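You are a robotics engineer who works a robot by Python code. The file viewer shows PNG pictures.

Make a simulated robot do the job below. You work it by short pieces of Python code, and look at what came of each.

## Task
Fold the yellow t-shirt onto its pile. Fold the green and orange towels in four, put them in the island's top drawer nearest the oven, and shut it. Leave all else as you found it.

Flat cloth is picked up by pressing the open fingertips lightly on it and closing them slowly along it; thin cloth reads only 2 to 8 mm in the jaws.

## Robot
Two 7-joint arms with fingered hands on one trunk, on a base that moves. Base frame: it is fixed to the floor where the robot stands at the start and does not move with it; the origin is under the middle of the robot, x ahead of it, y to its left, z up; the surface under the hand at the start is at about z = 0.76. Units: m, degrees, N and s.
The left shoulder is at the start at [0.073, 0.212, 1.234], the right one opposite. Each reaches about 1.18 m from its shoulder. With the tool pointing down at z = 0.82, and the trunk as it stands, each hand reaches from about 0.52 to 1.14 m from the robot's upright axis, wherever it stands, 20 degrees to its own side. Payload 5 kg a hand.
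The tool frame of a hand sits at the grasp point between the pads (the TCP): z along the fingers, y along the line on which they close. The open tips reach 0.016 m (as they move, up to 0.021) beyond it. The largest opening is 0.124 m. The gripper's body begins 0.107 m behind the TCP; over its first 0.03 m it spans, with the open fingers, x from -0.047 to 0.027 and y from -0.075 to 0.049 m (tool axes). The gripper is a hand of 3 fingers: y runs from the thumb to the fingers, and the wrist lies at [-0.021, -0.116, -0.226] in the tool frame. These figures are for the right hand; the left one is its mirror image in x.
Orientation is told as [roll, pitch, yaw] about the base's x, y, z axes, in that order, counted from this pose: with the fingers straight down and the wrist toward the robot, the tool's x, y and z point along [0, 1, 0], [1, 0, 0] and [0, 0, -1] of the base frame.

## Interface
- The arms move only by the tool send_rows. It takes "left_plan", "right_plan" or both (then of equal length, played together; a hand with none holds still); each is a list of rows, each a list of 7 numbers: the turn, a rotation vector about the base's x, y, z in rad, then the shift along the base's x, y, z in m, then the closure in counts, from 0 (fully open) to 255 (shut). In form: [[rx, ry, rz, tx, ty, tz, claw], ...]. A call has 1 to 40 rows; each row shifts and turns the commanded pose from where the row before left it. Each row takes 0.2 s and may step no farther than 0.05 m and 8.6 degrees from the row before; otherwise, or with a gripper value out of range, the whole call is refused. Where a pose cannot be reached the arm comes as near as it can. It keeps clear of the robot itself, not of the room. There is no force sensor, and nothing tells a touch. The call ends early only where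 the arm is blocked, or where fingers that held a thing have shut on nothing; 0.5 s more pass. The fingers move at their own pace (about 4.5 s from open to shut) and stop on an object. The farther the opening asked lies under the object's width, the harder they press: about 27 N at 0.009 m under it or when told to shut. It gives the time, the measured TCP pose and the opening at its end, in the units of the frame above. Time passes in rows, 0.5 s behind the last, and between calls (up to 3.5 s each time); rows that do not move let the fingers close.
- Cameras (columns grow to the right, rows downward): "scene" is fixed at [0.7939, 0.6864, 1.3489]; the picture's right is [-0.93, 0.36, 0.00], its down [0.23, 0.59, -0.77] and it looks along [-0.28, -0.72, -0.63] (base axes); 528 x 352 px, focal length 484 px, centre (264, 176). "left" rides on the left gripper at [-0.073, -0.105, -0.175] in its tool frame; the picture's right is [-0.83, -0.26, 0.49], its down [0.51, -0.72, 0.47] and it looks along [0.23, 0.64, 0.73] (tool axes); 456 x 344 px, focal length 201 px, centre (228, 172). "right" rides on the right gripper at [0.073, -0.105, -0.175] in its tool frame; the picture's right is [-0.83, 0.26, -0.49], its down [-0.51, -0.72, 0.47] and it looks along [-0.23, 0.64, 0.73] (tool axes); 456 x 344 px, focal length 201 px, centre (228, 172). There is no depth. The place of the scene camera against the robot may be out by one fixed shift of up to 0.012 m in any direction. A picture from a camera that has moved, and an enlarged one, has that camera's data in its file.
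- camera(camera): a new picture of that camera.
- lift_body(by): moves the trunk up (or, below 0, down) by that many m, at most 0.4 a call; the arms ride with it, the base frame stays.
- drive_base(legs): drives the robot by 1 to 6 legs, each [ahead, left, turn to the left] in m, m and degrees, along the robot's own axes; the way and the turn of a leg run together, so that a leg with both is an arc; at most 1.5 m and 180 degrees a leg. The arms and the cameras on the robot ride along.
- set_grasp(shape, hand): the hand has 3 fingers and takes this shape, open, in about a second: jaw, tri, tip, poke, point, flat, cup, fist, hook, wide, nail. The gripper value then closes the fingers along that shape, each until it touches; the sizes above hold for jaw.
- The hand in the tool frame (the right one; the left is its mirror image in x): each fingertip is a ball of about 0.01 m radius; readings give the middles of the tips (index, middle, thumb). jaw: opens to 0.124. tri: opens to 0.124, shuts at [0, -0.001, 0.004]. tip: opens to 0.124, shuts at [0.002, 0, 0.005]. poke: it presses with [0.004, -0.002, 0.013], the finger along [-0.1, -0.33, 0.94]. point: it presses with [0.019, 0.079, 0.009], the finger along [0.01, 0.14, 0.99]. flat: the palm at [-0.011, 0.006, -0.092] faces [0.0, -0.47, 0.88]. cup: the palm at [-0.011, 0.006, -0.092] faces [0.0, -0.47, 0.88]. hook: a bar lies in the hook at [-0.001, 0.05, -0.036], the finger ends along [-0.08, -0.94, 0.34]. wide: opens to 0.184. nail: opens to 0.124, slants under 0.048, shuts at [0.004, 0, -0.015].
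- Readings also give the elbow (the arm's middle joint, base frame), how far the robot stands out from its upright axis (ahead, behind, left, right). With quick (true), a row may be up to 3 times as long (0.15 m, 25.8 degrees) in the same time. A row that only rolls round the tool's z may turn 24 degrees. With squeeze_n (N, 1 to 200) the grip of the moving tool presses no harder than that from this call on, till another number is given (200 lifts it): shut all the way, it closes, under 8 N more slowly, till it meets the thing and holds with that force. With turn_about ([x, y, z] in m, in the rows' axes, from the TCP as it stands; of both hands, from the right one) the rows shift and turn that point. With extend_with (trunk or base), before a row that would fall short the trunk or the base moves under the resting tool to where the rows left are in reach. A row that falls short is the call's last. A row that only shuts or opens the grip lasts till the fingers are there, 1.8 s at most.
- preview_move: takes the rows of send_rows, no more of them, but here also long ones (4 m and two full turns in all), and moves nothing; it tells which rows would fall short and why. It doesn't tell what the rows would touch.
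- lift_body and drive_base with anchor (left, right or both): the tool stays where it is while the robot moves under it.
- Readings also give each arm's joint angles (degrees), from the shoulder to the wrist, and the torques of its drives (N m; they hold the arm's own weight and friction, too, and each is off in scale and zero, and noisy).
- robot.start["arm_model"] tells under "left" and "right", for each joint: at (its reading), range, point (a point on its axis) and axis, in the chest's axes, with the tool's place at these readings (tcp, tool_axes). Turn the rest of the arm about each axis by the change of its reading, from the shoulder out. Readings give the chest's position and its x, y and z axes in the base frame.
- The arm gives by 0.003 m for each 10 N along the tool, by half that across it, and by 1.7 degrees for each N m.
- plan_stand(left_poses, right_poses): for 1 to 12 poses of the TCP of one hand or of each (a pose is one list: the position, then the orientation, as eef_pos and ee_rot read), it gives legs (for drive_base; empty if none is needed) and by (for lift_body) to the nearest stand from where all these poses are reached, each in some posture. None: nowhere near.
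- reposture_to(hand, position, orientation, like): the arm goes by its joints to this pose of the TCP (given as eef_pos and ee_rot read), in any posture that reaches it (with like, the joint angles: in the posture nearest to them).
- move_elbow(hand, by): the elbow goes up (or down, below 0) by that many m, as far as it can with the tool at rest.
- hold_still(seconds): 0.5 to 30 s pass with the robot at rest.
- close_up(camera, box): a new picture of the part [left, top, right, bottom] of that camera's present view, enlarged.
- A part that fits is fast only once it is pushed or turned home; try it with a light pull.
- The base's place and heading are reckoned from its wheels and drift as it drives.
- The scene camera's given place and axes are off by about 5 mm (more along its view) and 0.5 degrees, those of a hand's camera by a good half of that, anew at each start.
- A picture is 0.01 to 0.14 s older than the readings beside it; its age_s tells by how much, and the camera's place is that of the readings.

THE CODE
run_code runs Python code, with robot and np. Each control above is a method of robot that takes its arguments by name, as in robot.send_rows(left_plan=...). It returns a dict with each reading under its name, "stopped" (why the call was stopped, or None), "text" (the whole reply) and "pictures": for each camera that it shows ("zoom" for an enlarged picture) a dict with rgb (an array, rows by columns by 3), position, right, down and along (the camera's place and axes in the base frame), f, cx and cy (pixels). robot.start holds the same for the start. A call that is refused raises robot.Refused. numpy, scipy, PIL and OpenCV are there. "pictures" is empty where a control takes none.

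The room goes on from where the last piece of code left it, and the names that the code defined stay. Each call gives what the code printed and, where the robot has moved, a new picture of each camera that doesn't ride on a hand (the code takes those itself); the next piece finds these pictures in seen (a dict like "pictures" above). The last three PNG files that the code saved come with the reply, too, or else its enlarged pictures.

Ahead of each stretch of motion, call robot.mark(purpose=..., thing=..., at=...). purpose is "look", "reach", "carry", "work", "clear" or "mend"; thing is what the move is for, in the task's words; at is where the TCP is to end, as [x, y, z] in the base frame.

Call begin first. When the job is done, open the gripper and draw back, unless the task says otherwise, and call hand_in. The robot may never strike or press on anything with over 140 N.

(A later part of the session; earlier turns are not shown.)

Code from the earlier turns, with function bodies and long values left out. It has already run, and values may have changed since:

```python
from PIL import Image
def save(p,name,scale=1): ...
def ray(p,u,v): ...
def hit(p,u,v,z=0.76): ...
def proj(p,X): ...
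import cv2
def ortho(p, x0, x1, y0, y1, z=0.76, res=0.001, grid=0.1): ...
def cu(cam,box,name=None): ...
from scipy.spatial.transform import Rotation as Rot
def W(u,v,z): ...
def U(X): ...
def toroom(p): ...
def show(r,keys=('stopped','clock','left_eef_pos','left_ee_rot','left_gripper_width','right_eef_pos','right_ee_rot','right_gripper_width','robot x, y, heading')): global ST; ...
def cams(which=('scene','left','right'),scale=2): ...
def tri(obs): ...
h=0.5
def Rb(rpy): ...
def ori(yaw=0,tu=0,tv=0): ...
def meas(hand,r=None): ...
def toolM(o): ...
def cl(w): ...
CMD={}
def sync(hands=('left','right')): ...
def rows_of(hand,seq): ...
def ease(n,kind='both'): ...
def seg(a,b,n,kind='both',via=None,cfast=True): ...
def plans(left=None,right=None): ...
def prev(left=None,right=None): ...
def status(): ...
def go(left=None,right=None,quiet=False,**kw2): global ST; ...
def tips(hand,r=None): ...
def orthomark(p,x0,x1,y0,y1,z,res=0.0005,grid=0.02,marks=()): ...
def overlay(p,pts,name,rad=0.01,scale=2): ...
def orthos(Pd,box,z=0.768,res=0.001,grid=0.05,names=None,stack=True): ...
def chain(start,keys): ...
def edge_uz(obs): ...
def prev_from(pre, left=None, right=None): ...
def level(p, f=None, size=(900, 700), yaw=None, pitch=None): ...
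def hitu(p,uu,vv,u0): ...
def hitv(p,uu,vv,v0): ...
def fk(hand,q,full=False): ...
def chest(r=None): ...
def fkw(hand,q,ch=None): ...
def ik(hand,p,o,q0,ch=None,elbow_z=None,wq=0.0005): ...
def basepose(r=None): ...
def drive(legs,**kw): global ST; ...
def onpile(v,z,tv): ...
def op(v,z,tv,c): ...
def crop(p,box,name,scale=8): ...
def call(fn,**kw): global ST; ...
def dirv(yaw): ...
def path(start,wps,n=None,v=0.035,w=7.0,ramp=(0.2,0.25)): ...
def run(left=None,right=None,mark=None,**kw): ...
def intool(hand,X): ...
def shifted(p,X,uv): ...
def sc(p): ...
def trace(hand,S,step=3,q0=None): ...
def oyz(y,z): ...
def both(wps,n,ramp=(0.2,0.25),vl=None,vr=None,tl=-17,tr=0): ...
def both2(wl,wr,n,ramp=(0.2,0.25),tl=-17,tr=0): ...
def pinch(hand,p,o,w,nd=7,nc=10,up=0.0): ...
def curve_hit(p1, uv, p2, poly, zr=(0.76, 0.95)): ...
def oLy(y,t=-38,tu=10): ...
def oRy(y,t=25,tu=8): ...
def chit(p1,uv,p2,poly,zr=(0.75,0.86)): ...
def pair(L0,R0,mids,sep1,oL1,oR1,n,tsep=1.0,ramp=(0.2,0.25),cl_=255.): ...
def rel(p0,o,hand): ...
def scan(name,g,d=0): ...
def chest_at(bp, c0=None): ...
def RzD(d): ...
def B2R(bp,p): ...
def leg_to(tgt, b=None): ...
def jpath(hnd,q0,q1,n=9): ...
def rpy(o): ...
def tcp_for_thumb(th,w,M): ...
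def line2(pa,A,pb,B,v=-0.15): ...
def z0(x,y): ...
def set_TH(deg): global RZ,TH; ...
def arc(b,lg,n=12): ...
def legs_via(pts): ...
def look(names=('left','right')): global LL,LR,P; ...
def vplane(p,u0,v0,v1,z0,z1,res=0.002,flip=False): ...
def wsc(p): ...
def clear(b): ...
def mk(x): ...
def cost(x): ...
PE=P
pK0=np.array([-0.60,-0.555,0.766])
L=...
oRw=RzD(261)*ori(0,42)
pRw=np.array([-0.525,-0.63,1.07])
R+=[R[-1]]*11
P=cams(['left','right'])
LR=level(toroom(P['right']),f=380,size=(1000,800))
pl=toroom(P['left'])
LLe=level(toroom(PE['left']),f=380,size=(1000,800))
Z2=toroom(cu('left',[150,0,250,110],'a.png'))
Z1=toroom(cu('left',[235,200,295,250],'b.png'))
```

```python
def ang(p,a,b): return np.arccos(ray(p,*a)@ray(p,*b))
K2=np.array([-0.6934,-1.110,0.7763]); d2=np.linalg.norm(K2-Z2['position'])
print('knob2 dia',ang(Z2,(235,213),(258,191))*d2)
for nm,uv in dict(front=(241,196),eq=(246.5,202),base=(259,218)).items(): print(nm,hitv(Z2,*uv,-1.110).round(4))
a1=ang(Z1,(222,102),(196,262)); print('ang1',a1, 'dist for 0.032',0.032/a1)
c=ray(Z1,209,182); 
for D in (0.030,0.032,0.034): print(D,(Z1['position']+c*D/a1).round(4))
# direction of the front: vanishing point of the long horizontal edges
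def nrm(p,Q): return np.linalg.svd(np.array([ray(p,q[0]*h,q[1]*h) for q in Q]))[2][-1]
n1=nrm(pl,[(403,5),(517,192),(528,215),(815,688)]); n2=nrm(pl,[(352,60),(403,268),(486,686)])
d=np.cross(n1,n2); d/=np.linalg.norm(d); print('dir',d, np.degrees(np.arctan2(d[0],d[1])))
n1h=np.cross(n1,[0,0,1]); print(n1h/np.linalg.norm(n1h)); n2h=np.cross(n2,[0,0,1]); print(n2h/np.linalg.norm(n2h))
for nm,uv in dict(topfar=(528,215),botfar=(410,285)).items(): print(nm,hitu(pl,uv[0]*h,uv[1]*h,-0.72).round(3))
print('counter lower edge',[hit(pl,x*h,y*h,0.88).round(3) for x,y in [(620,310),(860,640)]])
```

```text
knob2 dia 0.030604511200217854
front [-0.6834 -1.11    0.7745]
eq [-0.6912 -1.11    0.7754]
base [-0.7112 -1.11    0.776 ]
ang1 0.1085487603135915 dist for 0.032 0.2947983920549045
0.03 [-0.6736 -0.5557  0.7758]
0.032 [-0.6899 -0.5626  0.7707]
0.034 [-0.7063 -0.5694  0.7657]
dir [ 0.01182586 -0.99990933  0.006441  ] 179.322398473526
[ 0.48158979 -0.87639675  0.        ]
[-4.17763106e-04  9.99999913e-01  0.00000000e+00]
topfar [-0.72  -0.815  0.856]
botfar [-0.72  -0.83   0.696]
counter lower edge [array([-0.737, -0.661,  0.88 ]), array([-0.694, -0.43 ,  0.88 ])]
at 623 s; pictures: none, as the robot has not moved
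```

```python
oK=oyz([0.012,-1,0],[-1,-0.012,0])
p=np.array([-0.662,-0.5626,0.7745])
L=path(CMD['left'],[(p,oK,cl(0.056))],n=6,w=100)
run(L,None,mark=('reach',"island's top drawer nearest the oven",[-0.696,-0.5626,0.7745]))
P=cams(['left'])
Z1b=toroom(cu('left',[200,160,280,240],'a.png')); print(tips('left'),[proj(Z1b,t).round() for t in tips('left')], proj(Z1b,np.array([-0.69,-0.5626,0.7707])))
```

```text
left_plan 6 max step 0.013 0.8
every row is in reach
left fingertips at the last pose, as now bent (base frame): [[-0.614, -0.656, 0.783], [-0.614, -0.657, 0.759], [-0.62, -0.574, 0.775]]
left uvz [-0.6623 -0.5621  0.7749] err mm [-0.3  0.5  0.4] rot err [-0.1 -0.   0.1] w 0.0559 
   q [35.4, -5.9, -41.2, 82.5, 24.5, -2.5, 66.3] tq [22.84, -13.18, 1.22, 13.39, -0.28, 1.68, 0.12] 
   tips [[-0.0085, 0.0383, 0.0046], [0.0164, 0.0381, 0.005], [-0.0004, -0.04, 0.0033]] elbow [-0.094 -0.166  0.771]
right uvz [-0.5252 -0.6296  1.0696] err mm [0.  0.1 0.1] rot err [0. 0. 0.] w 0.0 
   q [41.9, 18.1, -3.2, 138.2, 9.0, -71.5, 14.3] tq [28.55, 4.8, 3.49, 15.15, -0.51, 1.75, 0.03] 
   tips [[0.0117, 0.0082, 0.0052], [-0.0156, 0.0079, 0.0059], [0.0014, -0.0151, 0.0053]] elbow [-0.594 -0.138  0.804]
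stopped None clock 624.6 chest [-0.212 -0.034  1.245]
[array([-0.66631919, -0.60040081,  0.78346683]), array([-0.66672134, -0.60024986,  0.75856652]), array([-0.66611236, -0.52210454,  0.77523019])] [array([166., 101.]), array([ 94., 146.]), array([223., 388.])] [205.71140315 267.95740847]
at 625 s; pictures: scene, left.png, a.png
```

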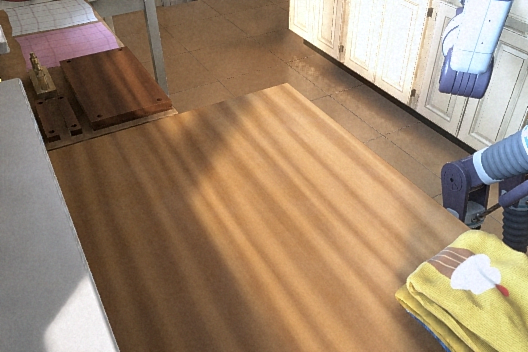

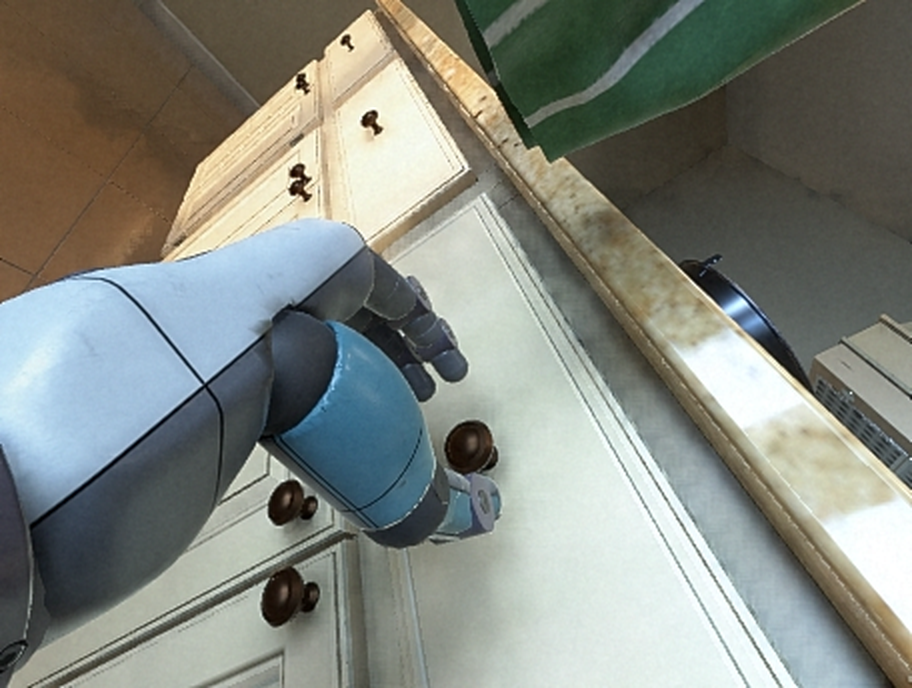

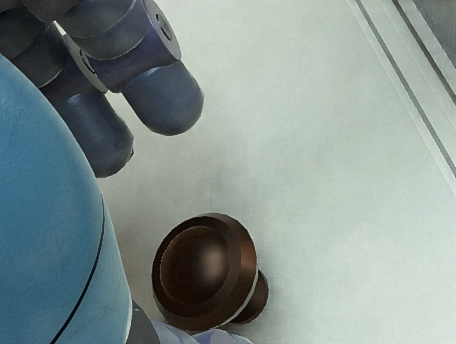

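```python
def knobfit(Z,box):
    im=Z['rgb'].astype(float); m=(im.sum(2)<230)&(im[...,0]>=im[...,2]-2)
    mm=np.zeros_like(m); mm[box[1]:box[3],box[0]:box[2]]=m[box[1]:box[3],box[0]:box[2]]
    n,lab,st,_=cv2.connectedComponentsWithStats(cv2.morphologyEx(mm.astype(np.uint8),cv2.MORPH_OPEN,np.ones((3,3)))); k=1+np.argmax(st[1:,4]); ys,xs=np.nonzero(lab==k)
    D=np.array([ray(Z,x+0.5,y+0.5) for x,y in zip(xs[::2],ys[::2])]); c=D.mean(0); c/=np.linalg.norm(c)
    e=np.cross(c,[1,0.012,0]); e/=np.linalg.norm(e); a=np.arcsin(D@e); return a.max()-a.min(),c,e
w1,c1,e1=knobfit(Z1,(120,90,300,275)); w2,c2,e2=knobfit(Z1b,(145,200,280,340)); print(w1,w2)
K=np.array([-0.69,-0.5626,0.7707]); print(w1*np.linalg.norm(K-Z1['position']),w2*np.linalg.norm(K-Z1b['position']))
print('dome',tri([(Z1,197,177),(Z1b,194,264)]))
print('base',tri([(Z1,247,208),(Z1b,238,293)]))
```

```text
0.11400183643434292 0.13594288411504113
0.033616095751068165 0.032816724991544026
dome (array([-0.68285295, -0.56148925,  0.77077936]), [[-0.6, 0.8], [0.4, -0.6]])
base (array([-0.71277661, -0.56309486,  0.76945894]), [[-0.9, 1.4], [0.6, -1.1]])
at 625 s; pictures: none, as the robot has not moved
```

```python
pl2=toroom(P['left'])
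print('stack corner',tri([(pl,600*h,217*h),(pl2,551*h,163*h)]))
print('front top corner',tri([(pl,528*h,215*h),(pl2,484*h,193*h)]))
pK=np.array([-0.696,-0.5622,0.7738])
L=seg(CMD['left'],(pK,oK,cl(0.05)),5,'both')
L+=seg(L[-1],(pK,oK,255.),6,'lin',cfast=False)+[(pK,oK,255.)]
run(L,None,mark=('reach',"island's top drawer nearest the oven",pK))
P=cams(['left'])
Z=toroom(cu('left',[190,150,280,260],'a.png'))
```

```text
stack corner (array([-0.62994883, -0.66076778,  0.89227182]), [[-0.2, 0.1], [0.2, -0.1]])
front top corner (array([-0.71859996, -0.81357642,  0.85567383]), [[-0.2, 0.1], [0.2, -0.2]])
left_plan 12 max step 0.009 0.0
every row is in reach
left fingertips at the last pose, as now bent (base frame): [[-0.648, -0.656, 0.782], [-0.648, -0.656, 0.758], [-0.654, -0.579, 0.774]]
left uvz [-0.7015 -0.5595  0.7788] err mm [-5.5  2.7  5. ] rot err [-0.2  0.4 -0.3] w 0.0139 
   q [37.0, -9.8, -41.5, 77.9, 23.9, -1.3, 65.3] tq [19.42, -4.76, 6.69, 7.93, -0.35, 0.43, 0.03] 
   tips [[-0.0078, 0.0076, 0.0018], [0.016, 0.0204, 0.0048], [-0.0043, -0.0077, 0.0]] elbow [-0.128 -0.171  0.779]
right uvz [-0.5256 -0.6289  1.0699] err mm [-0.3  0.7  0.4] rot err [0. 0. 0.] w 0.0 
   q [41.9, 18.1, -3.2, 138.3, 8.9, -71.5, 14.3] tq [30.43, 5.06, 4.14, 15.31, -0.46, 1.71, 0.19] 
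   tips [[0.0117, 0.0082, 0.0052], [-0.0156, 0.0079, 0.0059], [0.0014, -0.0151, 0.0053]] elbow [-0.594 -0.138  0.804]
stopped None clock 628.9 chest [-0.213 -0.033  1.245]
at 629 s; pictures: scene, left.png, a.png
```

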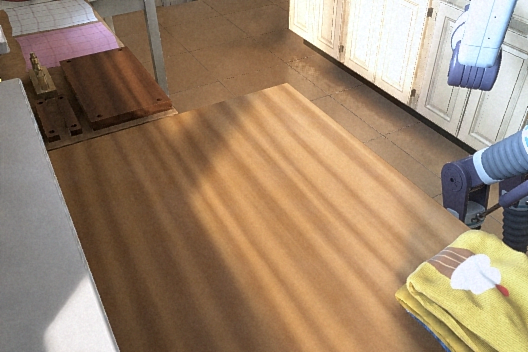

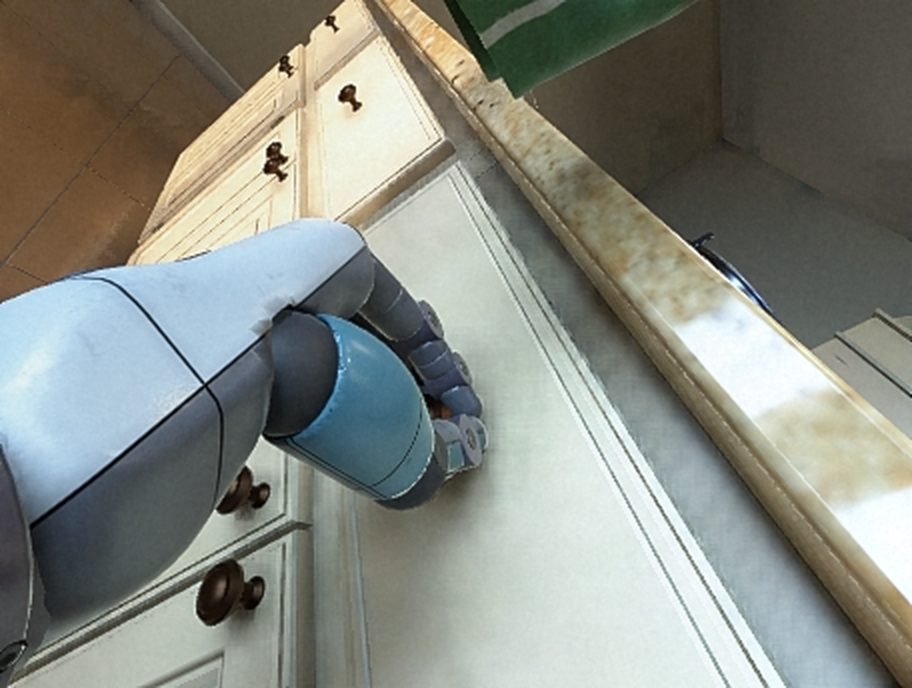

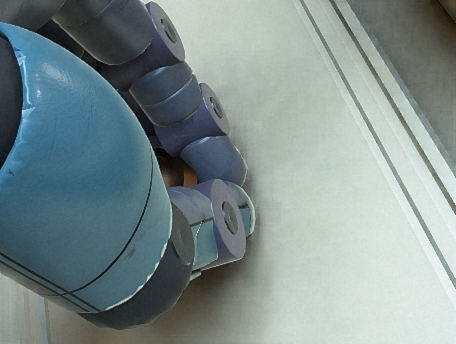

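```python
nK=np.array([1,0.012,0]); p0=pK+[0,0.0012,0.002]
d=np.cumsum([0.004,0.005,0.006,0.007,0.009,0.012,0.015,0.018,0.02,0.02,0.02,0.02,0.02,0.02,0.02,0.02,0.02,0.018,0.015,0.012,0.009,0.006,0.004]); print(d[-1])
L=[(p0+nK*x,oK,255.) for x in d]
trace('left',L,5)
run(L,None,mark=('work',"island's top drawer nearest the oven",L[-1][0]))
P=cams(['left','right']); PG=P
```

```text
0.32
0 [-0.692 -0.561  0.776] q [ 36.  -9. -41.  79.  24.  -2.  65.] err 0.0 0.0 elbow [-0.12 -0.17  0.78] wrist [-0.47 -0.44  0.75]
5 [-0.653 -0.56   0.776] q [ 35.  -5. -41.  84.  25.  -3.  66.] err 0.0 0.0 elbow [-0.08 -0.16  0.77] wrist [-0.43 -0.44  0.75]
10 [-0.56  -0.559  0.776] q [ 32.   6. -41.  94.  29.  -4.  69.] err 0.0 0.0 elbow [ 0.   -0.16  0.76] wrist [-0.34 -0.44  0.75]
15 [-0.46  -0.558  0.776] q [ 31.  18. -41. 101.  33.  -2.  73.] err 0.0 0.0 elbow [ 0.11 -0.16  0.78] wrist [-0.24 -0.44  0.75]
20 [-0.386 -0.557  0.776] q [ 30.  27. -41. 105.  36.   2.  76.] err 0.0 0.0 elbow [ 0.18 -0.16  0.8 ] wrist [-0.16 -0.44  0.75]
22 [-0.376 -0.557  0.776] q [ 29.  28. -41. 106.  36.   2.  76.] err 0.0 0.0 elbow [ 0.19 -0.16  0.81] wrist [-0.15 -0.44  0.75]
left_plan 23 max step 0.02 0.0
every row is in reach
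left fingertips at the last pose, as now bent (base frame): [[-0.33, -0.593, 0.784], [-0.332, -0.606, 0.761], [-0.329, -0.578, 0.78]]
left uvz [-0.3765 -0.5622  0.7801] err mm [-0.5 -5.   4.3] rot err [-0.6  0.3  0.1] w 0.0092 
   q [30.1, 28.6, -41.3, 105.5, 38.4, 2.8, 74.2] tq [6.89, 12.1, -0.55, 9.85, -0.62, -0.73, -0.13] 
   tips [[-0.0084, 0.0092, 0.0027], [0.0169, 0.0207, 0.0068], [-0.004, -0.0051, 0.0011]] elbow [ 0.191 -0.167  0.806]
right uvz [-0.5253 -0.6306  1.0689] err mm [-0.1 -0.9 -0.6] rot err [0. 0. 0.] w 0.0 
   q [41.9, 18.1, -3.2, 138.3, 8.9, -71.5, 14.3] tq [29.3, 4.86, 4.12, 14.84, -0.6, 1.67, 0.11] 
   tips [[0.0117, 0.0082, 0.0052], [-0.0156, 0.0079, 0.0059], [0.0014, -0.0151, 0.0053]] elbow [-0.594 -0.138  0.804]
stopped None clock 634.2 chest [-0.213 -0.035  1.245]
at 634 s; pictures: scene, left.png, right.png
```

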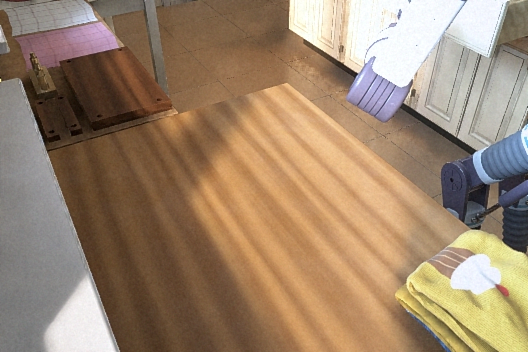

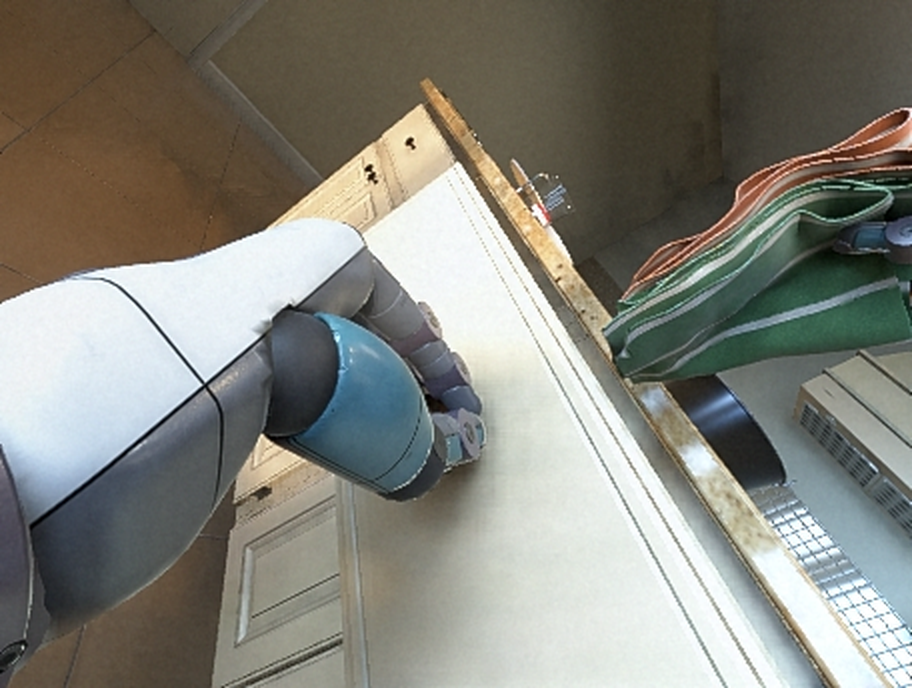

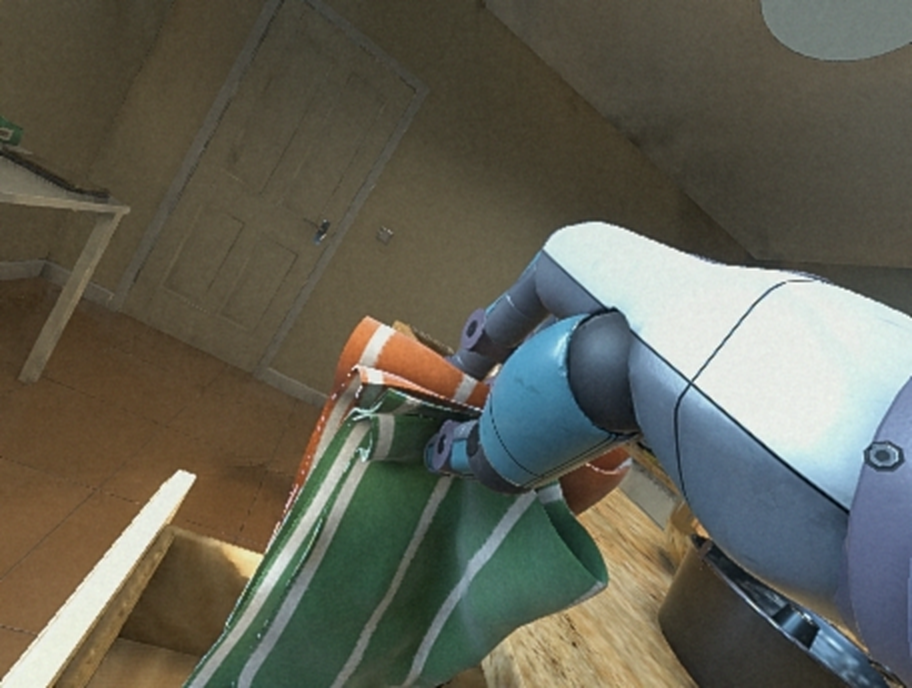

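```python
pr=toroom(P['right']); print(pr['position'])
ZD=toroom(cu('right',[0,220,150,344],'a.png'))
for nm,uv in dict(fronttopfar=(196,478),fronttopfar2=(180,470)).items(): print(nm,hit(pr,uv[0]*h,uv[1]*h,0.852).round(3))
for v0 in (-0.77,-0.785,-0.80):
    print(v0,[hitv(pr,x*h,y*h,v0).round(3) for x,y in [(172,527),(262,554),(122,637),(197,658)]])
mask=np.zeros((344,456),np.uint8)
cv2.fillPoly(mask,[np.array([(0,300),(300,218),(360,228),(470,370),(500,520),(400,550),(265,440),(215,510),(0,688)],np.int32)//2],1)
def camof(hand,p,o):
    M=toolM(o); s=-1 if hand=='left' else 1
    return dict(position=np.array(p)+M@[0.073*s,-0.105,-0.175],right=M@[-0.83,0.26*s,-0.49*s],down=M@[-0.51*s,-0.72,0.47],along=M@[-0.23*s,0.64,0.73],f=201,cx=228,cy=172)
G=np.array([(u,v,0.71) for u in np.linspace(-0.69,-0.44,6) for v in np.linspace(-0.77,-0.35,8)])
def vis(p,o):
    c=camof('left',p,o); n=0
    for X in G:
        if (X-c['position'])@c['along']<=0.02: continue
        x,y=proj(c,X)
        t=(-0.412-c['position'][0])/(X[0]-c['position'][0]); zz=c['position'][2]+t*(X[2]-c['position'][2])
        if 0<=x<456 and 0<=y<344 and not mask[int(y),int(x)] and (t<0 or zz>0.855): n+=1
    return n/len(G),c['position'].round(2)
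res=[]
for pit in (30,45,60,75):
  for yaw in (0,-20,-40):
    for p in ([-0.32,-0.56,0.90],[-0.32,-0.66,0.92],[-0.34,-0.62,0.97],[-0.36,-0.72,0.95]):
        o=RzD(yaw)*Rot.from_euler('y',-pit,degrees=True)*oK
        res.append((round(vis(p,o)[0],2),pit,yaw,p,vis(p,o)[1],toolM(o)[:,2].round(2)))
for r_ in sorted(res,key=lambda x:-x[0])[:10]: print(r_)
```

```text
[-0.43269074 -0.4430472   1.1298    ]
fronttopfar [-0.418 -0.812  0.852]
fronttopfar2 [-0.402 -0.815  0.852]
-0.77 [array([-0.423, -0.77 ,  0.834]), array([-0.5  , -0.77 ,  0.835]), array([-0.433, -0.77 ,  0.714]), array([-0.5  , -0.77 ,  0.709])]
-0.785 [array([-0.422, -0.785,  0.82 ]), array([-0.503, -0.785,  0.822]), array([-0.433, -0.785,  0.695]), array([-0.503, -0.785,  0.69 ])]
-0.8 [array([-0.422, -0.8  ,  0.806]), array([-0.506, -0.8  ,  0.808]), array([-0.433, -0.8  ,  0.676]), array([-0.506, -0.8  ,  0.67 ])]
(0.77, 60, -20, [-0.34, -0.62, 0.97], array([-0.28, -0.53,  1.16]), array([-0.47,  0.16, -0.87]))
(0.77, 60, -40, [-0.34, -0.62, 0.97], array([-0.25, -0.55,  1.16]), array([-0.39,  0.31, -0.87]))
(0.77, 75, -40, [-0.34, -0.62, 0.97], array([-0.29, -0.52,  1.16]), array([-0.21,  0.16, -0.97]))
(0.73, 60, -40, [-0.36, -0.72, 0.95], array([-0.27, -0.65,  1.14]), array([-0.39,  0.31, -0.87]))
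(0.69, 60, 0, [-0.32, -0.56, 0.9], array([-0.3 , -0.45,  1.09]), array([-0.5 , -0.01, -0.87]))
(0.69, 75, -20, [-0.32, -0.56, 0.9], array([-0.31, -0.45,  1.09]), array([-0.25,  0.08, -0.97]))
(0.67, 60, -20, [-0.32, -0.56, 0.9], array([-0.26, -0.47,  1.09]), array([-0.47,  0.16, -0.87]))
(0.67, 60, -40, [-0.32, -0.56, 0.9], array([-0.23, -0.49,  1.09]), array([-0.39,  0.31, -0.87]))
(0.67, 60, -40, [-0.32, -0.66, 0.92], array([-0.23, -0.59,  1.11]), array([-0.39,  0.31, -0.87]))
(0.67, 75, 0, [-0.34, -0.62, 0.97], array([-0.37, -0.51,  1.16]), array([-0.26, -0.01, -0.97]))
at 634 s; pictures: a.png
```

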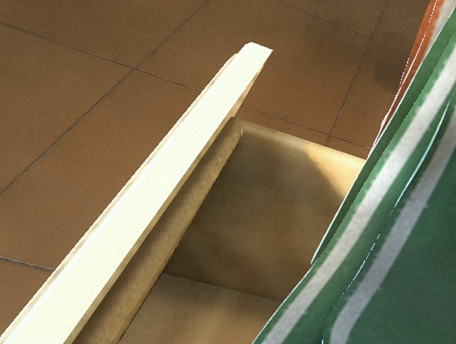

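```python
p1=np.array([-0.377,-0.5635,0.7745])
L=seg(CMD['left'],(p1,oK,cl(0.055)),3,'lin')+[(p1,oK,cl(0.055))]*5
oLk=RzD(-12)*Rot.from_euler('y',-58,degrees=True)*oK; pLk=np.array([-0.335,-0.60,0.94])
L+=path(L[-1],[((-0.335,-0.564,0.778),Rot.from_euler('y',-4,degrees=True)*oK,cl(0.055)),((-0.325,-0.575,0.84),RzD(-4)*Rot.from_euler('y',-25,degrees=True)*oK,cl(0.03)),(pLk,oLk,cl(0.03))],n=17,w=7)
trace('left',L,3); print(vis(pLk,oLk))
run(L,None,mark=('clear',"island's top drawer nearest the oven",pLk))
P=cams(['left','right']); PH=P
pl=toroom(P['left'])
Image.fromarray(ortho(pl,-0.85,-0.35,-0.9,-0.2,z=0.705,res=0.0008,grid=0.05)).save('o.png')
```

```text
0 [-0.376 -0.559  0.775] q [ 30.  29. -41. 105.  38.   2.  74.] err 0.0 0.0 elbow [ 0.19 -0.17  0.81] wrist [-0.15 -0.44  0.75]
3 [-0.377 -0.564  0.774] q [ 30.  29. -42. 105.  39.   3.  74.] err 0.0 0.0 elbow [ 0.19 -0.17  0.81] wrist [-0.15 -0.45  0.75]
6 [-0.377 -0.564  0.774] q [ 30.  29. -42. 105.  39.   3.  74.] err 0.0 0.0 elbow [ 0.19 -0.17  0.81] wrist [-0.15 -0.45  0.75]
9 [-0.356 -0.564  0.775] q [ 30.  31. -41. 107.  39.   2.  75.] err 0.0 0.0 elbow [ 0.21 -0.17  0.82] wrist [-0.13 -0.45  0.76]
12 [-0.329 -0.567  0.795] q [ 29.  34. -35. 114.  36. -13.  74.] err 0.0 0.0 elbow [ 0.23 -0.17  0.83] wrist [-0.1  -0.45  0.82]
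15 [-0.325 -0.575  0.842] q [ 34.  36. -33. 122.  32. -34.  76.] err 0.0 0.0 elbow [ 0.24 -0.21  0.84] wrist [-0.11 -0.47  0.92]
18 [-0.326 -0.584  0.882] q [ 44.  37. -36. 127.  32. -52.  75.] err 0.0 0.0 elbow [ 0.24 -0.27  0.87] wrist [-0.12 -0.49  1.01]
21 [-0.331 -0.594  0.92 ] q [ 56.  36. -40. 128.  34. -69.  72.] err 0.0 0.0 elbow [ 0.21 -0.35  0.9 ] wrist [-0.16 -0.51  1.08]
24 [-0.335 -0.6    0.94 ] q [ 62.  34. -43. 128.  36. -77.  71.] err 0.0 0.0 elbow [ 0.19 -0.38  0.91] wrist [-0.18 -0.51  1.12]
(0.7083333333333334, array([-0.28, -0.5 ,  1.13]))
left_plan 25 max step 0.018 4.6
every row is in reach
left fingertips at the last pose, as now bent (base frame): [[-0.293, -0.633, 0.942], [-0.275, -0.648, 0.927], [-0.287, -0.62, 0.942]]
left uvz [-0.3356 -0.5992  0.9401] err mm [-0.6  0.8  0.1] rot err [ 0.2 -0.  -0.2] w 0.0289 
   q [64.3, 35.5, -45.1, 127.3, 36.3, -75.5, 72.5] tq [32.21, 9.95, 15.45, 6.04, -0.84, 1.36, 0.34] 
   tips [[-0.0077, 0.0247, 0.0054], [0.0157, 0.0257, 0.0042], [0.0001, -0.0245, 0.0039]] elbow [ 0.203 -0.388  0.928]
right uvz [-0.525  -0.6298  1.0694] err mm [ 0.2 -0.1 -0.1] rot err [0. 0. 0.] w 0.0 
   q [41.8, 18.1, -3.2, 138.3, 8.9, -71.5, 14.3] tq [28.68, 5.66, 4.44, 15.1, -0.44, 1.68, 0.12] 
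   tips [[0.0117, 0.0082, 0.0052], [-0.0156, 0.0079, 0.0059], [0.0014, -0.0151, 0.0053]] elbow [-0.593 -0.137  0.804]
stopped None clock 639.7 chest [-0.212 -0.034  1.245]
at 640 s; pictures: scene, left.png, right.png, o.png
```

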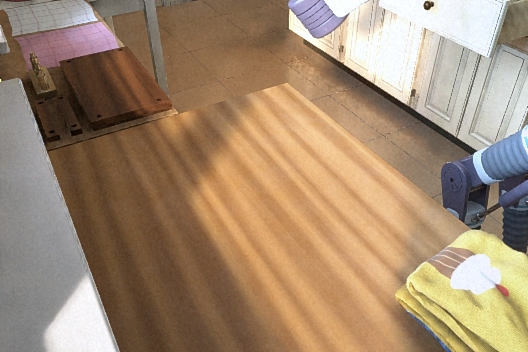

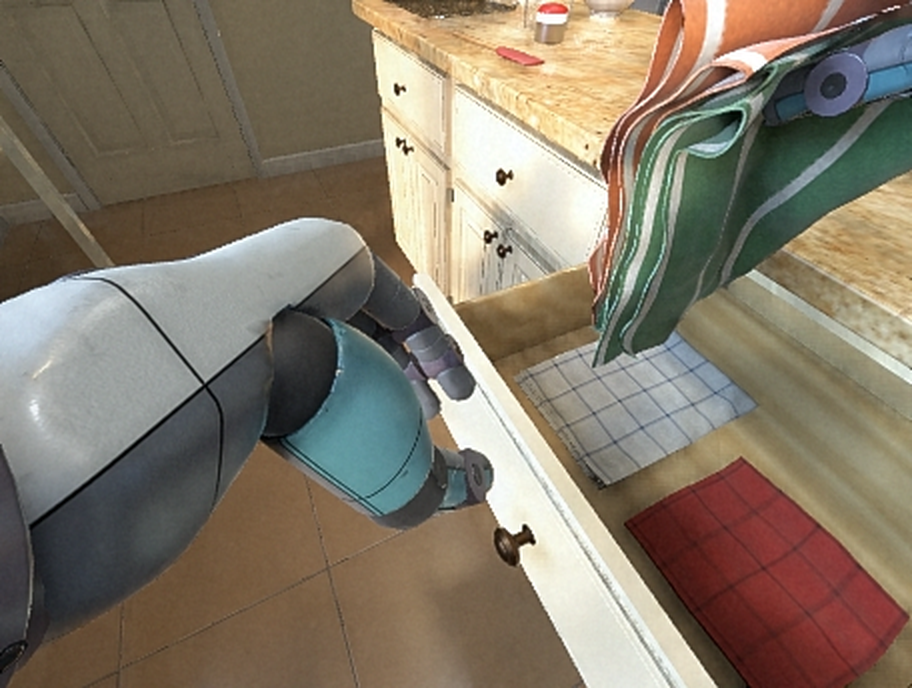

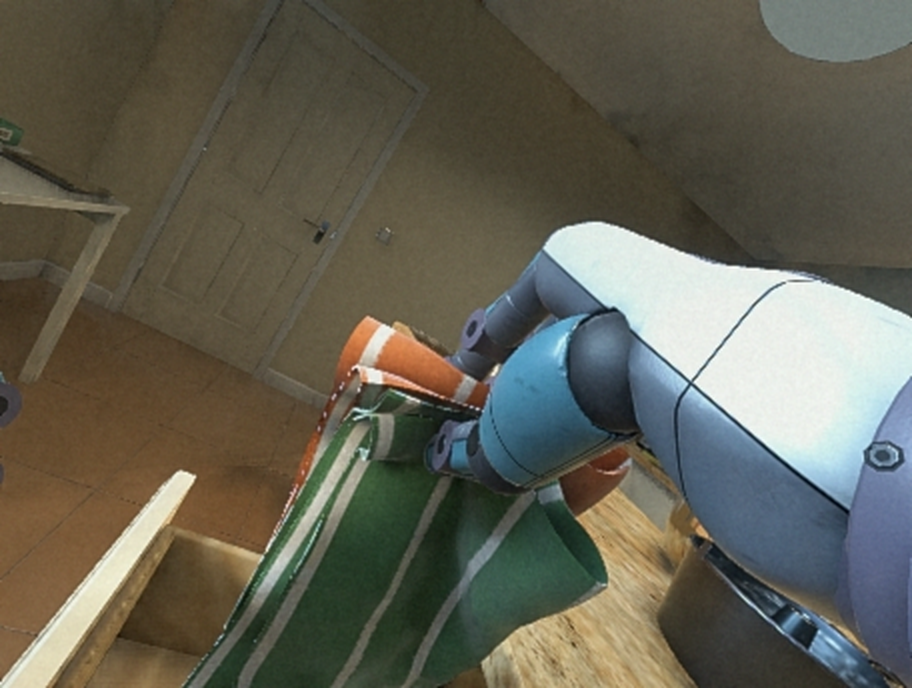

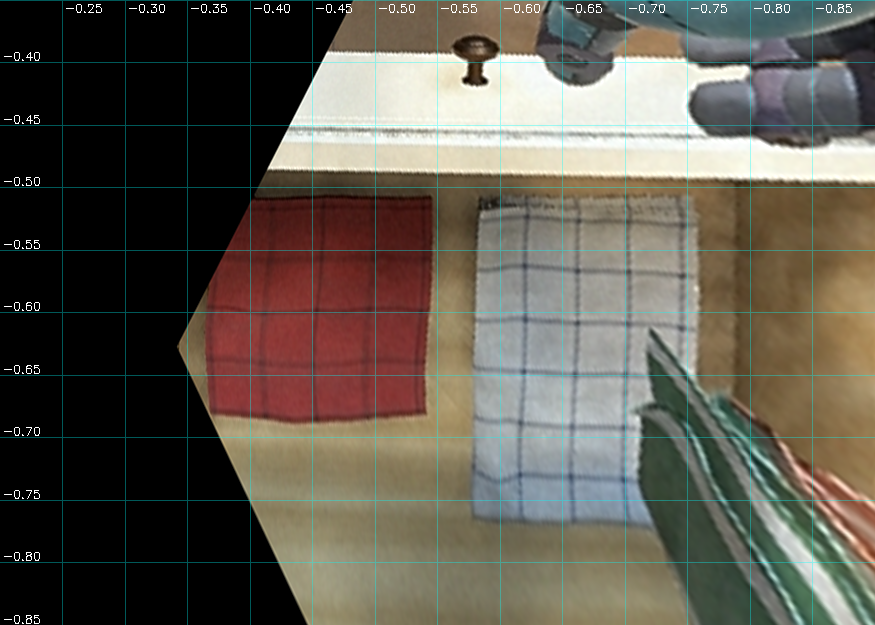

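```python
pr=toroom(P['right']); print(pl['position'],pr['position'])
print('box far top at front',tri([(pl,452*h,305*h),(pr,172*h,527*h)]))
print('front top far corner',tri([(pl,417*h,273*h),(pr,196*h,478*h)]))
print('counter edge L',[hit(pl,x*h,y*h,0.912).round(3) for x,y in [(450,52),(600,160),(790,255),(905,335)]])
print('counter edge R',[hit(pr,x*h,y*h,0.907).round(3) for x,y in [(490,655),(505,685)]])
print('far wall top L',[hit(pl,x*h,y*h,0.83).round(3) for x,y in [(470,300),(588,265)]],'bottom',[hit(pl,x*h,y*h,0.712).round(3) for x,y in [(495,360),(590,325)]])
for nm,uv in dict(g1=(636,355),g2=(597,367),o1=(590,265),o2=(597,300),gfar=(720,290)).items(): print(nm,[hitu(pl,uv[0]*h,uv[1]*h,u).round(3) for u in (-0.45,-0.47,-0.49)])
cu('left',[270,110,400,210],'a.png'); cu('left',[290,210,456,344],'b.png')
oS=RzD(268)*ori(0,42)
keys=[((-0.54,-0.70,0.99),RzD(266)*ori(0,42),255.),((-0.545,-0.722,0.935),oS,255.)]
keys2=[((-0.545,-0.675,0.908),RzD(268)*ori(0,42),255.),((-0.545,-0.62,0.882),RzD(268)*ori(0,38),255.),((-0.545,-0.575,0.848),RzD(268)*ori(0,32),255.),((-0.545,-0.54,0.805),RzD(268)*ori(0,26),255.),((-0.545,-0.52,0.757),RzD(268)*ori(0,20),255.)]
R=path(CMD['right'],keys,n=10,w=100); R2=path(R[-1],keys2,n=18,w=100)
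trace('right',R+R2,3); prev(None,R+R2)
```

```text
[-0.28337821 -0.500543    1.1272    ] [-0.43221683 -0.44218383  1.1301    ]
box far top at front (array([-0.42362766, -0.77024404,  0.84315642]), [[0.6, 3.5], [3.4, -4.3]])
front top far corner (array([-0.41715657, -0.84793488,  0.83338262]), [[0.4, 2.7], [2.3, -2.9]])
counter edge L [array([-0.75 , -1.436,  0.912]), array([-0.683, -0.875,  0.912]), array([-0.708, -0.637,  0.912]), array([-0.688, -0.532,  0.912])]
counter edge R [array([-0.672, -0.664,  0.907]), array([-0.678, -0.644,  0.907])]
far wall top L [array([-0.456, -0.792,  0.83 ]), array([-0.618, -0.786,  0.83 ])] bottom [array([-0.497, -0.785,  0.712]), array([-0.658, -0.782,  0.712])]
g1 [array([-0.45 , -0.588,  0.951]), array([-0.47 , -0.599,  0.93 ]), array([-0.49 , -0.609,  0.909])]
g2 [array([-0.45 , -0.609,  0.918]), array([-0.47 , -0.622,  0.893]), array([-0.49 , -0.634,  0.867])]
o1 [array([-0.45 , -0.641,  0.98 ]), array([-0.47 , -0.658,  0.962]), array([-0.49 , -0.675,  0.945])]
o2 [array([-0.45 , -0.627,  0.963]), array([-0.47 , -0.643,  0.943]), array([-0.49 , -0.658,  0.923])]
gfar [array([-0.45 , -0.568,  1.015]), array([-0.47 , -0.577,  1.002]), array([-0.49 , -0.585,  0.989])]
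0 [-0.527 -0.637  1.064] q [ 42.  18.  -3. 137.   9. -70.  14.] err 0.0 0.0 elbow [-0.59 -0.14  0.8 ] wrist [-0.53 -0.4   1.15]
3 [-0.535 -0.677  1.024] q [ 41.  18.  -4. 130.   9. -62.  13.] err 0.0 0.0 elbow [-0.59 -0.13  0.8 ] wrist [-0.54 -0.44  1.11]
6 [-0.542 -0.708  0.973] q [ 39.  18.  -5. 123.  10. -53.  11.] err 0.0 0.0 elbow [-0.59 -0.12  0.8 ] wrist [-0.55 -0.47  1.06]
9 [-0.545 -0.722  0.935] q [ 38.  19.  -6. 119.  12. -47.  10.] err 0.0 0.0 elbow [-0.59 -0.11  0.8 ] wrist [-0.56 -0.48  1.03]
12 [-0.545 -0.695  0.919] q [ 34.  19.  -5. 121.  11. -46.  10.] err 0.0 0.0 elbow [-0.59 -0.07  0.79] wrist [-0.56 -0.46  1.01]
15 [-0.545 -0.645  0.894] q [ 27.  20.  -3. 126.  12. -46.  11.] err 0.0 0.0 elbow [-0.59 -0.02  0.79] wrist [-0.56 -0.41  0.99]
18 [-0.545 -0.596  0.866] q [ 21.  22.  -2. 130.  13. -49.  11.] err 0.0 0.0 elbow [-0.6   0.03  0.79] wrist [-0.56 -0.37  0.98]
21 [-0.545 -0.555  0.827] q [ 17.  23.  -1. 131.  14. -52.  11.] err 0.0 0.0 elbow [-0.6   0.06  0.8 ] wrist [-0.56 -0.34  0.97]
24 [-0.545 -0.529  0.782] q [ 14.  24.  -1. 130.  14. -54.  11.] err 0.0 0.0 elbow [-0.6   0.08  0.8 ] wrist [-0.56 -0.33  0.94]
27 [-0.545 -0.52   0.757] q [ 13.  24.  -2. 129.  14. -55.  11.] err 0.0 0.0 elbow [-0.6   0.09  0.8 ] wrist [-0.56 -0.33  0.93]
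right_plan 28 max step 0.02 2.1
every row is in reach
right fingertips at the last pose, as now bent (base frame): [[-0.487, -0.572, 0.756], [-0.515, -0.574, 0.755], [-0.499, -0.551, 0.748]]
at 640 s; pictures: scene, a.png, b.png
```

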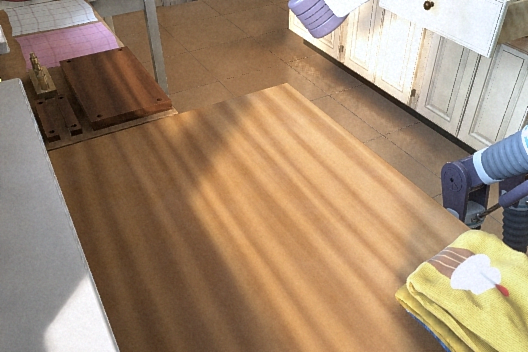

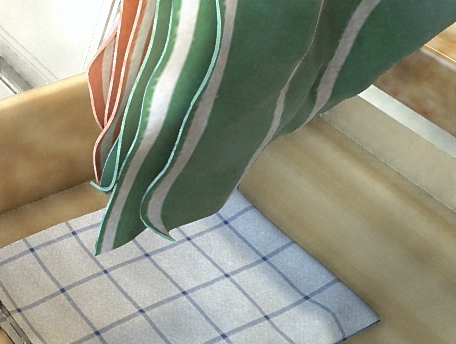

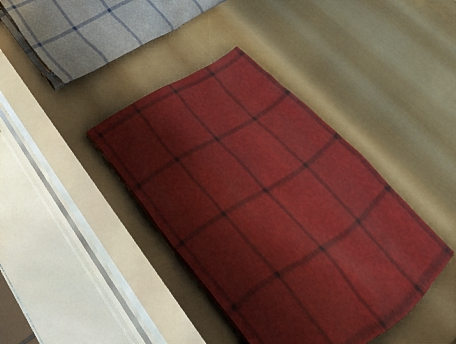

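```python
oS=RzD(268)*ori(0,54)
R=path(CMD['right'],[((-0.538,-0.705,1.01),RzD(266)*ori(0,49),255.),((-0.545,-0.728,0.935),oS,255.)],n=11,w=100,ramp=(0.2,0.4))
run(None,R,mark=('carry','green and orange towels',[-0.545,-0.505,0.757]))
P=cams(['left','right'])
ZL=toroom(cu('left',[240,90,400,220],'a.png'))
```

```text
right_plan 11 max step 0.021 1.7
every row is in reach
right fingertips at the last pose, as now bent (base frame): [[-0.47, -0.779, 0.939], [-0.498, -0.782, 0.938], [-0.481, -0.766, 0.92]]
STOPPED clock: 643.3
left_eef_pos: [-0.2841, -0.6247, 0.9409]
left_ee_rot: [-32.0, -0.5, -97.0]
left_gripper_width: 0.0289
left_shape: jaw
left_fingertips: [[-0.0077, 0.0247, 0.0054], [0.0157, 0.0257, 0.0042], [0.0001, -0.0245, 0.0039]]
left_joint angles: [64.3, 35.5, -45.0, 127.4, 36.4, -75.4, 72.5]
left_joint torques: [32.02, 10.38, 15.21, 5.86, -0.85, 1.29, 0.36]
left_elbow: [0.2351, -0.37, 0.928]
right_eef_pos: [-0.482, -0.7667, 0.9603]
right_ee_rot: [-0.6, -54.1, -86.8]
right_gripper_width: 0.0
right_shape: jaw
right_fingertips: [[0.0117, 0.0082, 0.0052], [-0.0156, 0.0079, 0.0059], [0.0014, -0.0151, 0.0053]]
right_joint angles: [34.7, 17.2, -4.7, 118.7, 8.1, -32.6, 10.6]
right_joint torques: [29.79, 5.65, 4.57, 22.5, 0.05, 1.73, 0.0]
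right_elbow: [-0.567, -0.1318, 0.7871]
right joints allow a turn about the tool's z of: [170.0, -60.0]
trunk travel left (down, up): [-0.431, 0.133]
robot x, y, heading: [-0.2095, 0.003, -94.5]
stands out: [0.82, 0.26, 0.56, 0.43]
chest position: [-0.2086, -0.0507, 1.2453]
chest axes: [[-0.0745, -0.8847, -0.4601], [0.9965, -0.0839, 0.0], [-0.0386, -0.4585, 0.8878]]
stopped in row 11 (right hand): the arm was blocked; the commanded pose is now the measured one
left uvz [-0.3354 -0.5987  0.9409] err mm [-0.4  1.3  0.9] rot err [ 0.1 -0.  -0.2] w 0.0289 
   q [64.3, 35.5, -45.0, 127.4, 36.4, -75.4, 72.5] tq [32.02, 10.38, 15.21, 5.86, -0.85, 1.29, 0.36] 
   tips [[-0.0077, 0.0247, 0.0054], [0.0157, 0.0257, 0.0042], [0.0001, -0.0245, 0.0039]] elbow [ 0.203 -0.388  0.928]
right uvz [-0.5445 -0.7237  0.9603] err mm [ 0.5  4.3 25.3] rot err [-0.1  0.4 -0.1] w 0.0 
   q [34.7, 17.2, -4.7, 118.7, 8.1, -32.6, 10.6] tq [29.79, 5.65, 4.57, 22.5, 0.05, 1.73, 0.0] 
   tips [[0.0117, 0.0082, 0.0052], [-0.0156, 0.0079, 0.0059], [0.0014, -0.0151, 0.0053]] elbow [-0.576 -0.084  0.787]
stopped stopped in row 11 (right hand): the arm was blocked; the commanded pose is now the measured one clock 643.3 chest [-0.212 -0.033  1.245]
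at 644 s; pictures: scene, left.png, right.png, a.png
```

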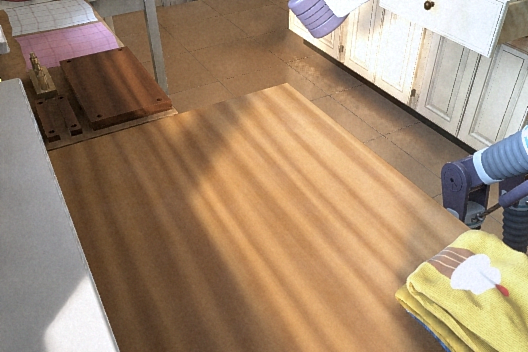

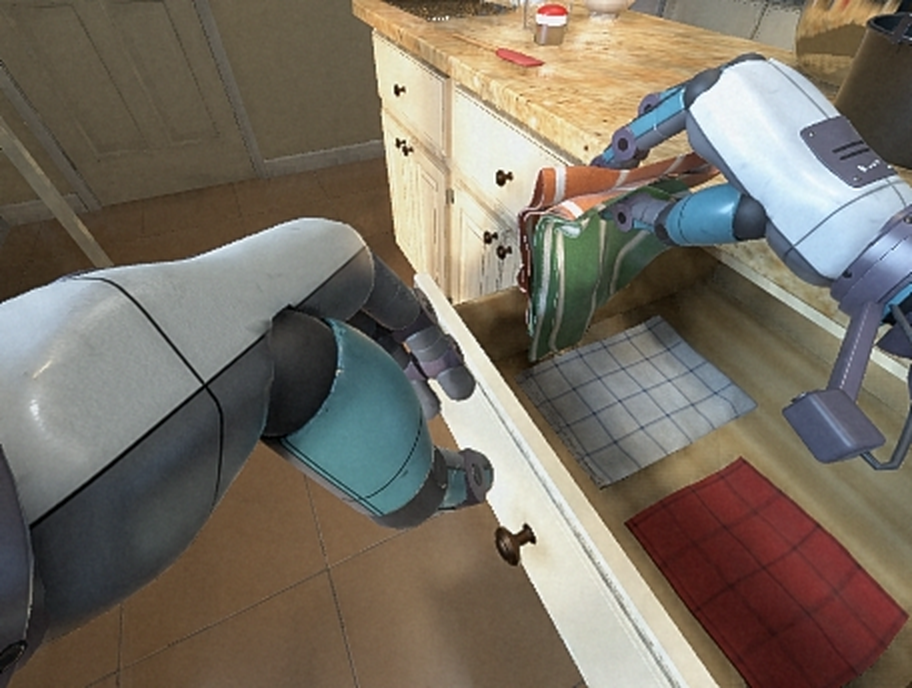

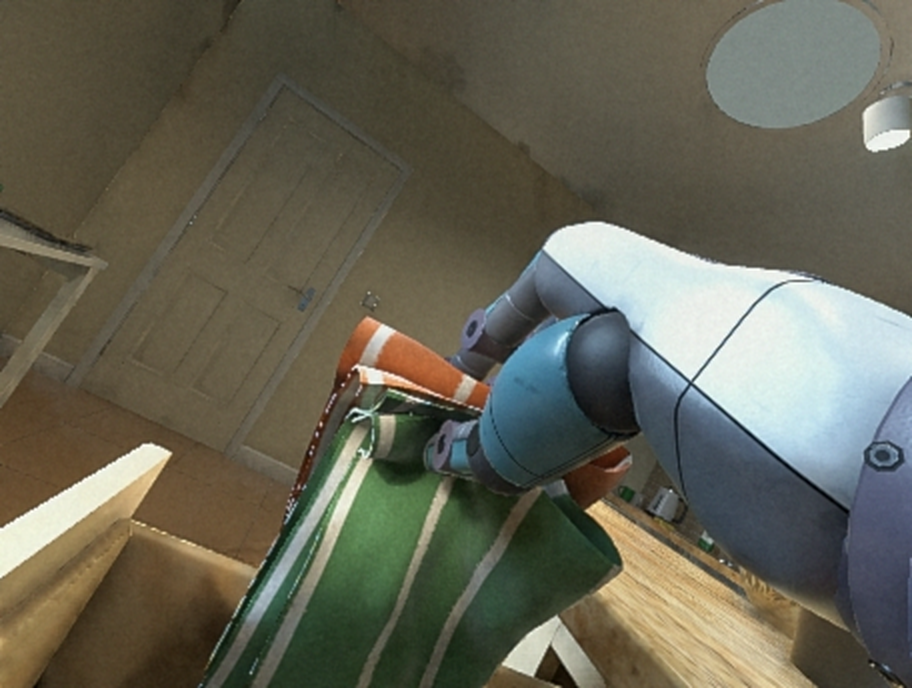

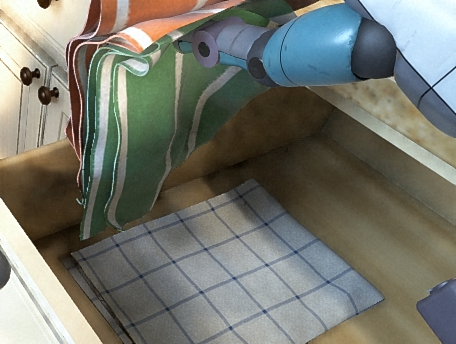

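```python
sync(('right',)); CMD['right']=(CMD['right'][0],CMD['right'][1],255.)
def segdist(a,b,c,d):
    A=a+np.linspace(0,1,60)[:,None]*(b-a); B=c+np.linspace(0,1,60)[:,None]*(d-c); return np.linalg.norm(A[:,None]-B[None],axis=2).min()
WALL=(np.array([-0.73,-0.338,0.84]),np.array([-0.42,-0.338,0.84])); CNT=(np.array([-0.68,-0.24,0.91]),np.array([-0.68,-0.9,0.91]))
def chk(S,q=None,step=2):
    q=np.array(ST['right_joint angles'],float) if q is None else q
    for i,k in enumerate(S):
        q,e,er,pts=ik('right',k[0],k[1],q); cam=k[0]+toolM(k[1])@[0.073,-0.105,-0.175]
        if i%step==0 or i==len(S)-1: print(i,k[0].round(3),'forearm-wall',round(segdist(pts[3],pts[5],*WALL),3),'counter',round(segdist(pts[3],pts[5],*CNT),3),'wrist',pts[5].round(3),'cam',cam.round(3),'elbow',pts[3].round(2))
    return q
chk([CMD['right'],(np.array([-0.545,-0.728,0.935]),oS,255.)],step=1)
Y=RzD(268)
keys2=[((-0.545,-0.712,0.932),Y*ori(0,44),255.),((-0.545,-0.67,0.905),Y*ori(0,38),255.),((-0.545,-0.615,0.88),Y*ori(0,33),255.),((-0.545,-0.568,0.848),Y*ori(0,27),255.),((-0.545,-0.533,0.805),Y*ori(0,21),255.),((-0.545,-0.512,0.758),Y*ori(0,15),255.)]
R2=path(CMD['right'],keys2,n=24,w=100)
chk(R2)
pr=toroom(P['right']); pl=toroom(P['left'])
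print('box corner',tri([(toroom(PH['right']),172*h,527*h),(pr,131*h,519*h)]))
print('bottom corner',tri([(toroom(PH['right']),122*h,637*h),(pr,47*h,683*h)]))
print('green corner',[hitu(ZL,82,238,u).round(3) for u in (-0.48,-0.495,-0.51)])
```

```text
0 [-0.544 -0.724  0.96 ] forearm-wall 0.075 counter 0.115 wrist [-0.556 -0.473  0.999] cam [-0.464 -0.523  0.977] elbow [-0.58 -0.08  0.79]
1 [-0.545 -0.728  0.935] forearm-wall 0.061 counter 0.117 wrist [-0.558 -0.477  0.974] cam [-0.465 -0.527  0.953] elbow [-0.57 -0.08  0.78]
0 [-0.545 -0.723  0.955] forearm-wall 0.076 counter 0.113 wrist [-0.557 -0.473  1.001] cam [-0.464 -0.523  0.978] elbow [-0.58 -0.08  0.79]
2 [-0.545 -0.716  0.939] forearm-wall 0.081 counter 0.108 wrist [-0.558 -0.472  1.008] cam [-0.465 -0.519  0.982] elbow [-0.59 -0.09  0.79]
4 [-0.545 -0.698  0.92 ] forearm-wall 0.088 counter 0.102 wrist [-0.558 -0.461  1.011] cam [-0.465 -0.506  0.981] elbow [-0.6  -0.08  0.79]
6 [-0.545 -0.671  0.905] forearm-wall 0.098 counter 0.099 wrist [-0.558 -0.44   1.011] cam [-0.465 -0.483  0.978] elbow [-0.6  -0.06  0.79]
8 [-0.545 -0.643  0.893] forearm-wall 0.109 counter 0.099 wrist [-0.559 -0.417  1.009] cam [-0.466 -0.458  0.974] elbow [-0.61 -0.03  0.79]
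10 [-0.545 -0.615  0.88 ] forearm-wall 0.119 counter 0.1 wrist [-0.559 -0.394  1.006] cam [-0.466 -0.434  0.97 ] elbow [-0.61 -0.01  0.79]
12 [-0.545 -0.588  0.864] forearm-wall 0.126 counter 0.101 wrist [-0.559 -0.375  1.002] cam [-0.466 -0.413  0.964] elbow [-0.62  0.01  0.8 ]
14 [-0.545 -0.564  0.844] forearm-wall 0.129 counter 0.103 wrist [-0.559 -0.359  0.995] cam [-0.466 -0.395  0.954] elbow [-0.62  0.03  0.8 ]
16 [-0.545 -0.544  0.821] forearm-wall 0.126 counter 0.104 wrist [-0.56  -0.348  0.983] cam [-0.466 -0.381  0.941] elbow [-0.62  0.05  0.8 ]
18 [-0.545 -0.528  0.796] forearm-wall 0.118 counter 0.105 wrist [-0.56  -0.342  0.969] cam [-0.467 -0.373  0.925] elbow [-0.62  0.07  0.81]
20 [-0.545 -0.518  0.775] forearm-wall 0.109 counter 0.104 wrist [-0.56  -0.341  0.957] cam [-0.467 -0.369  0.912] elbow [-0.62  0.07  0.81]
22 [-0.545 -0.513  0.762] forearm-wall 0.102 counter 0.104 wrist [-0.56  -0.341  0.948] cam [-0.467 -0.368  0.903] elbow [-0.62  0.08  0.81]
23 [-0.545 -0.512  0.758] forearm-wall 0.099 counter 0.104 wrist [-0.56  -0.341  0.946] cam [-0.467 -0.368  0.9  ] elbow [-0.62  0.08  0.81]
box corner (array([-0.42297693, -0.7850036 ,  0.82085919]), [[0.8, -0.1], [-1.3, 0.1]])
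bottom corner (array([-0.43711318, -0.71059549,  0.79344794]), [[4.6, -1.5], [-9.4, 2.7]])
green corner [array([-0.48 , -0.703,  0.809]), array([-0.495, -0.719,  0.784]), array([-0.51 , -0.734,  0.76 ])]
at 644 s; pictures: none, as the robot has not moved
```

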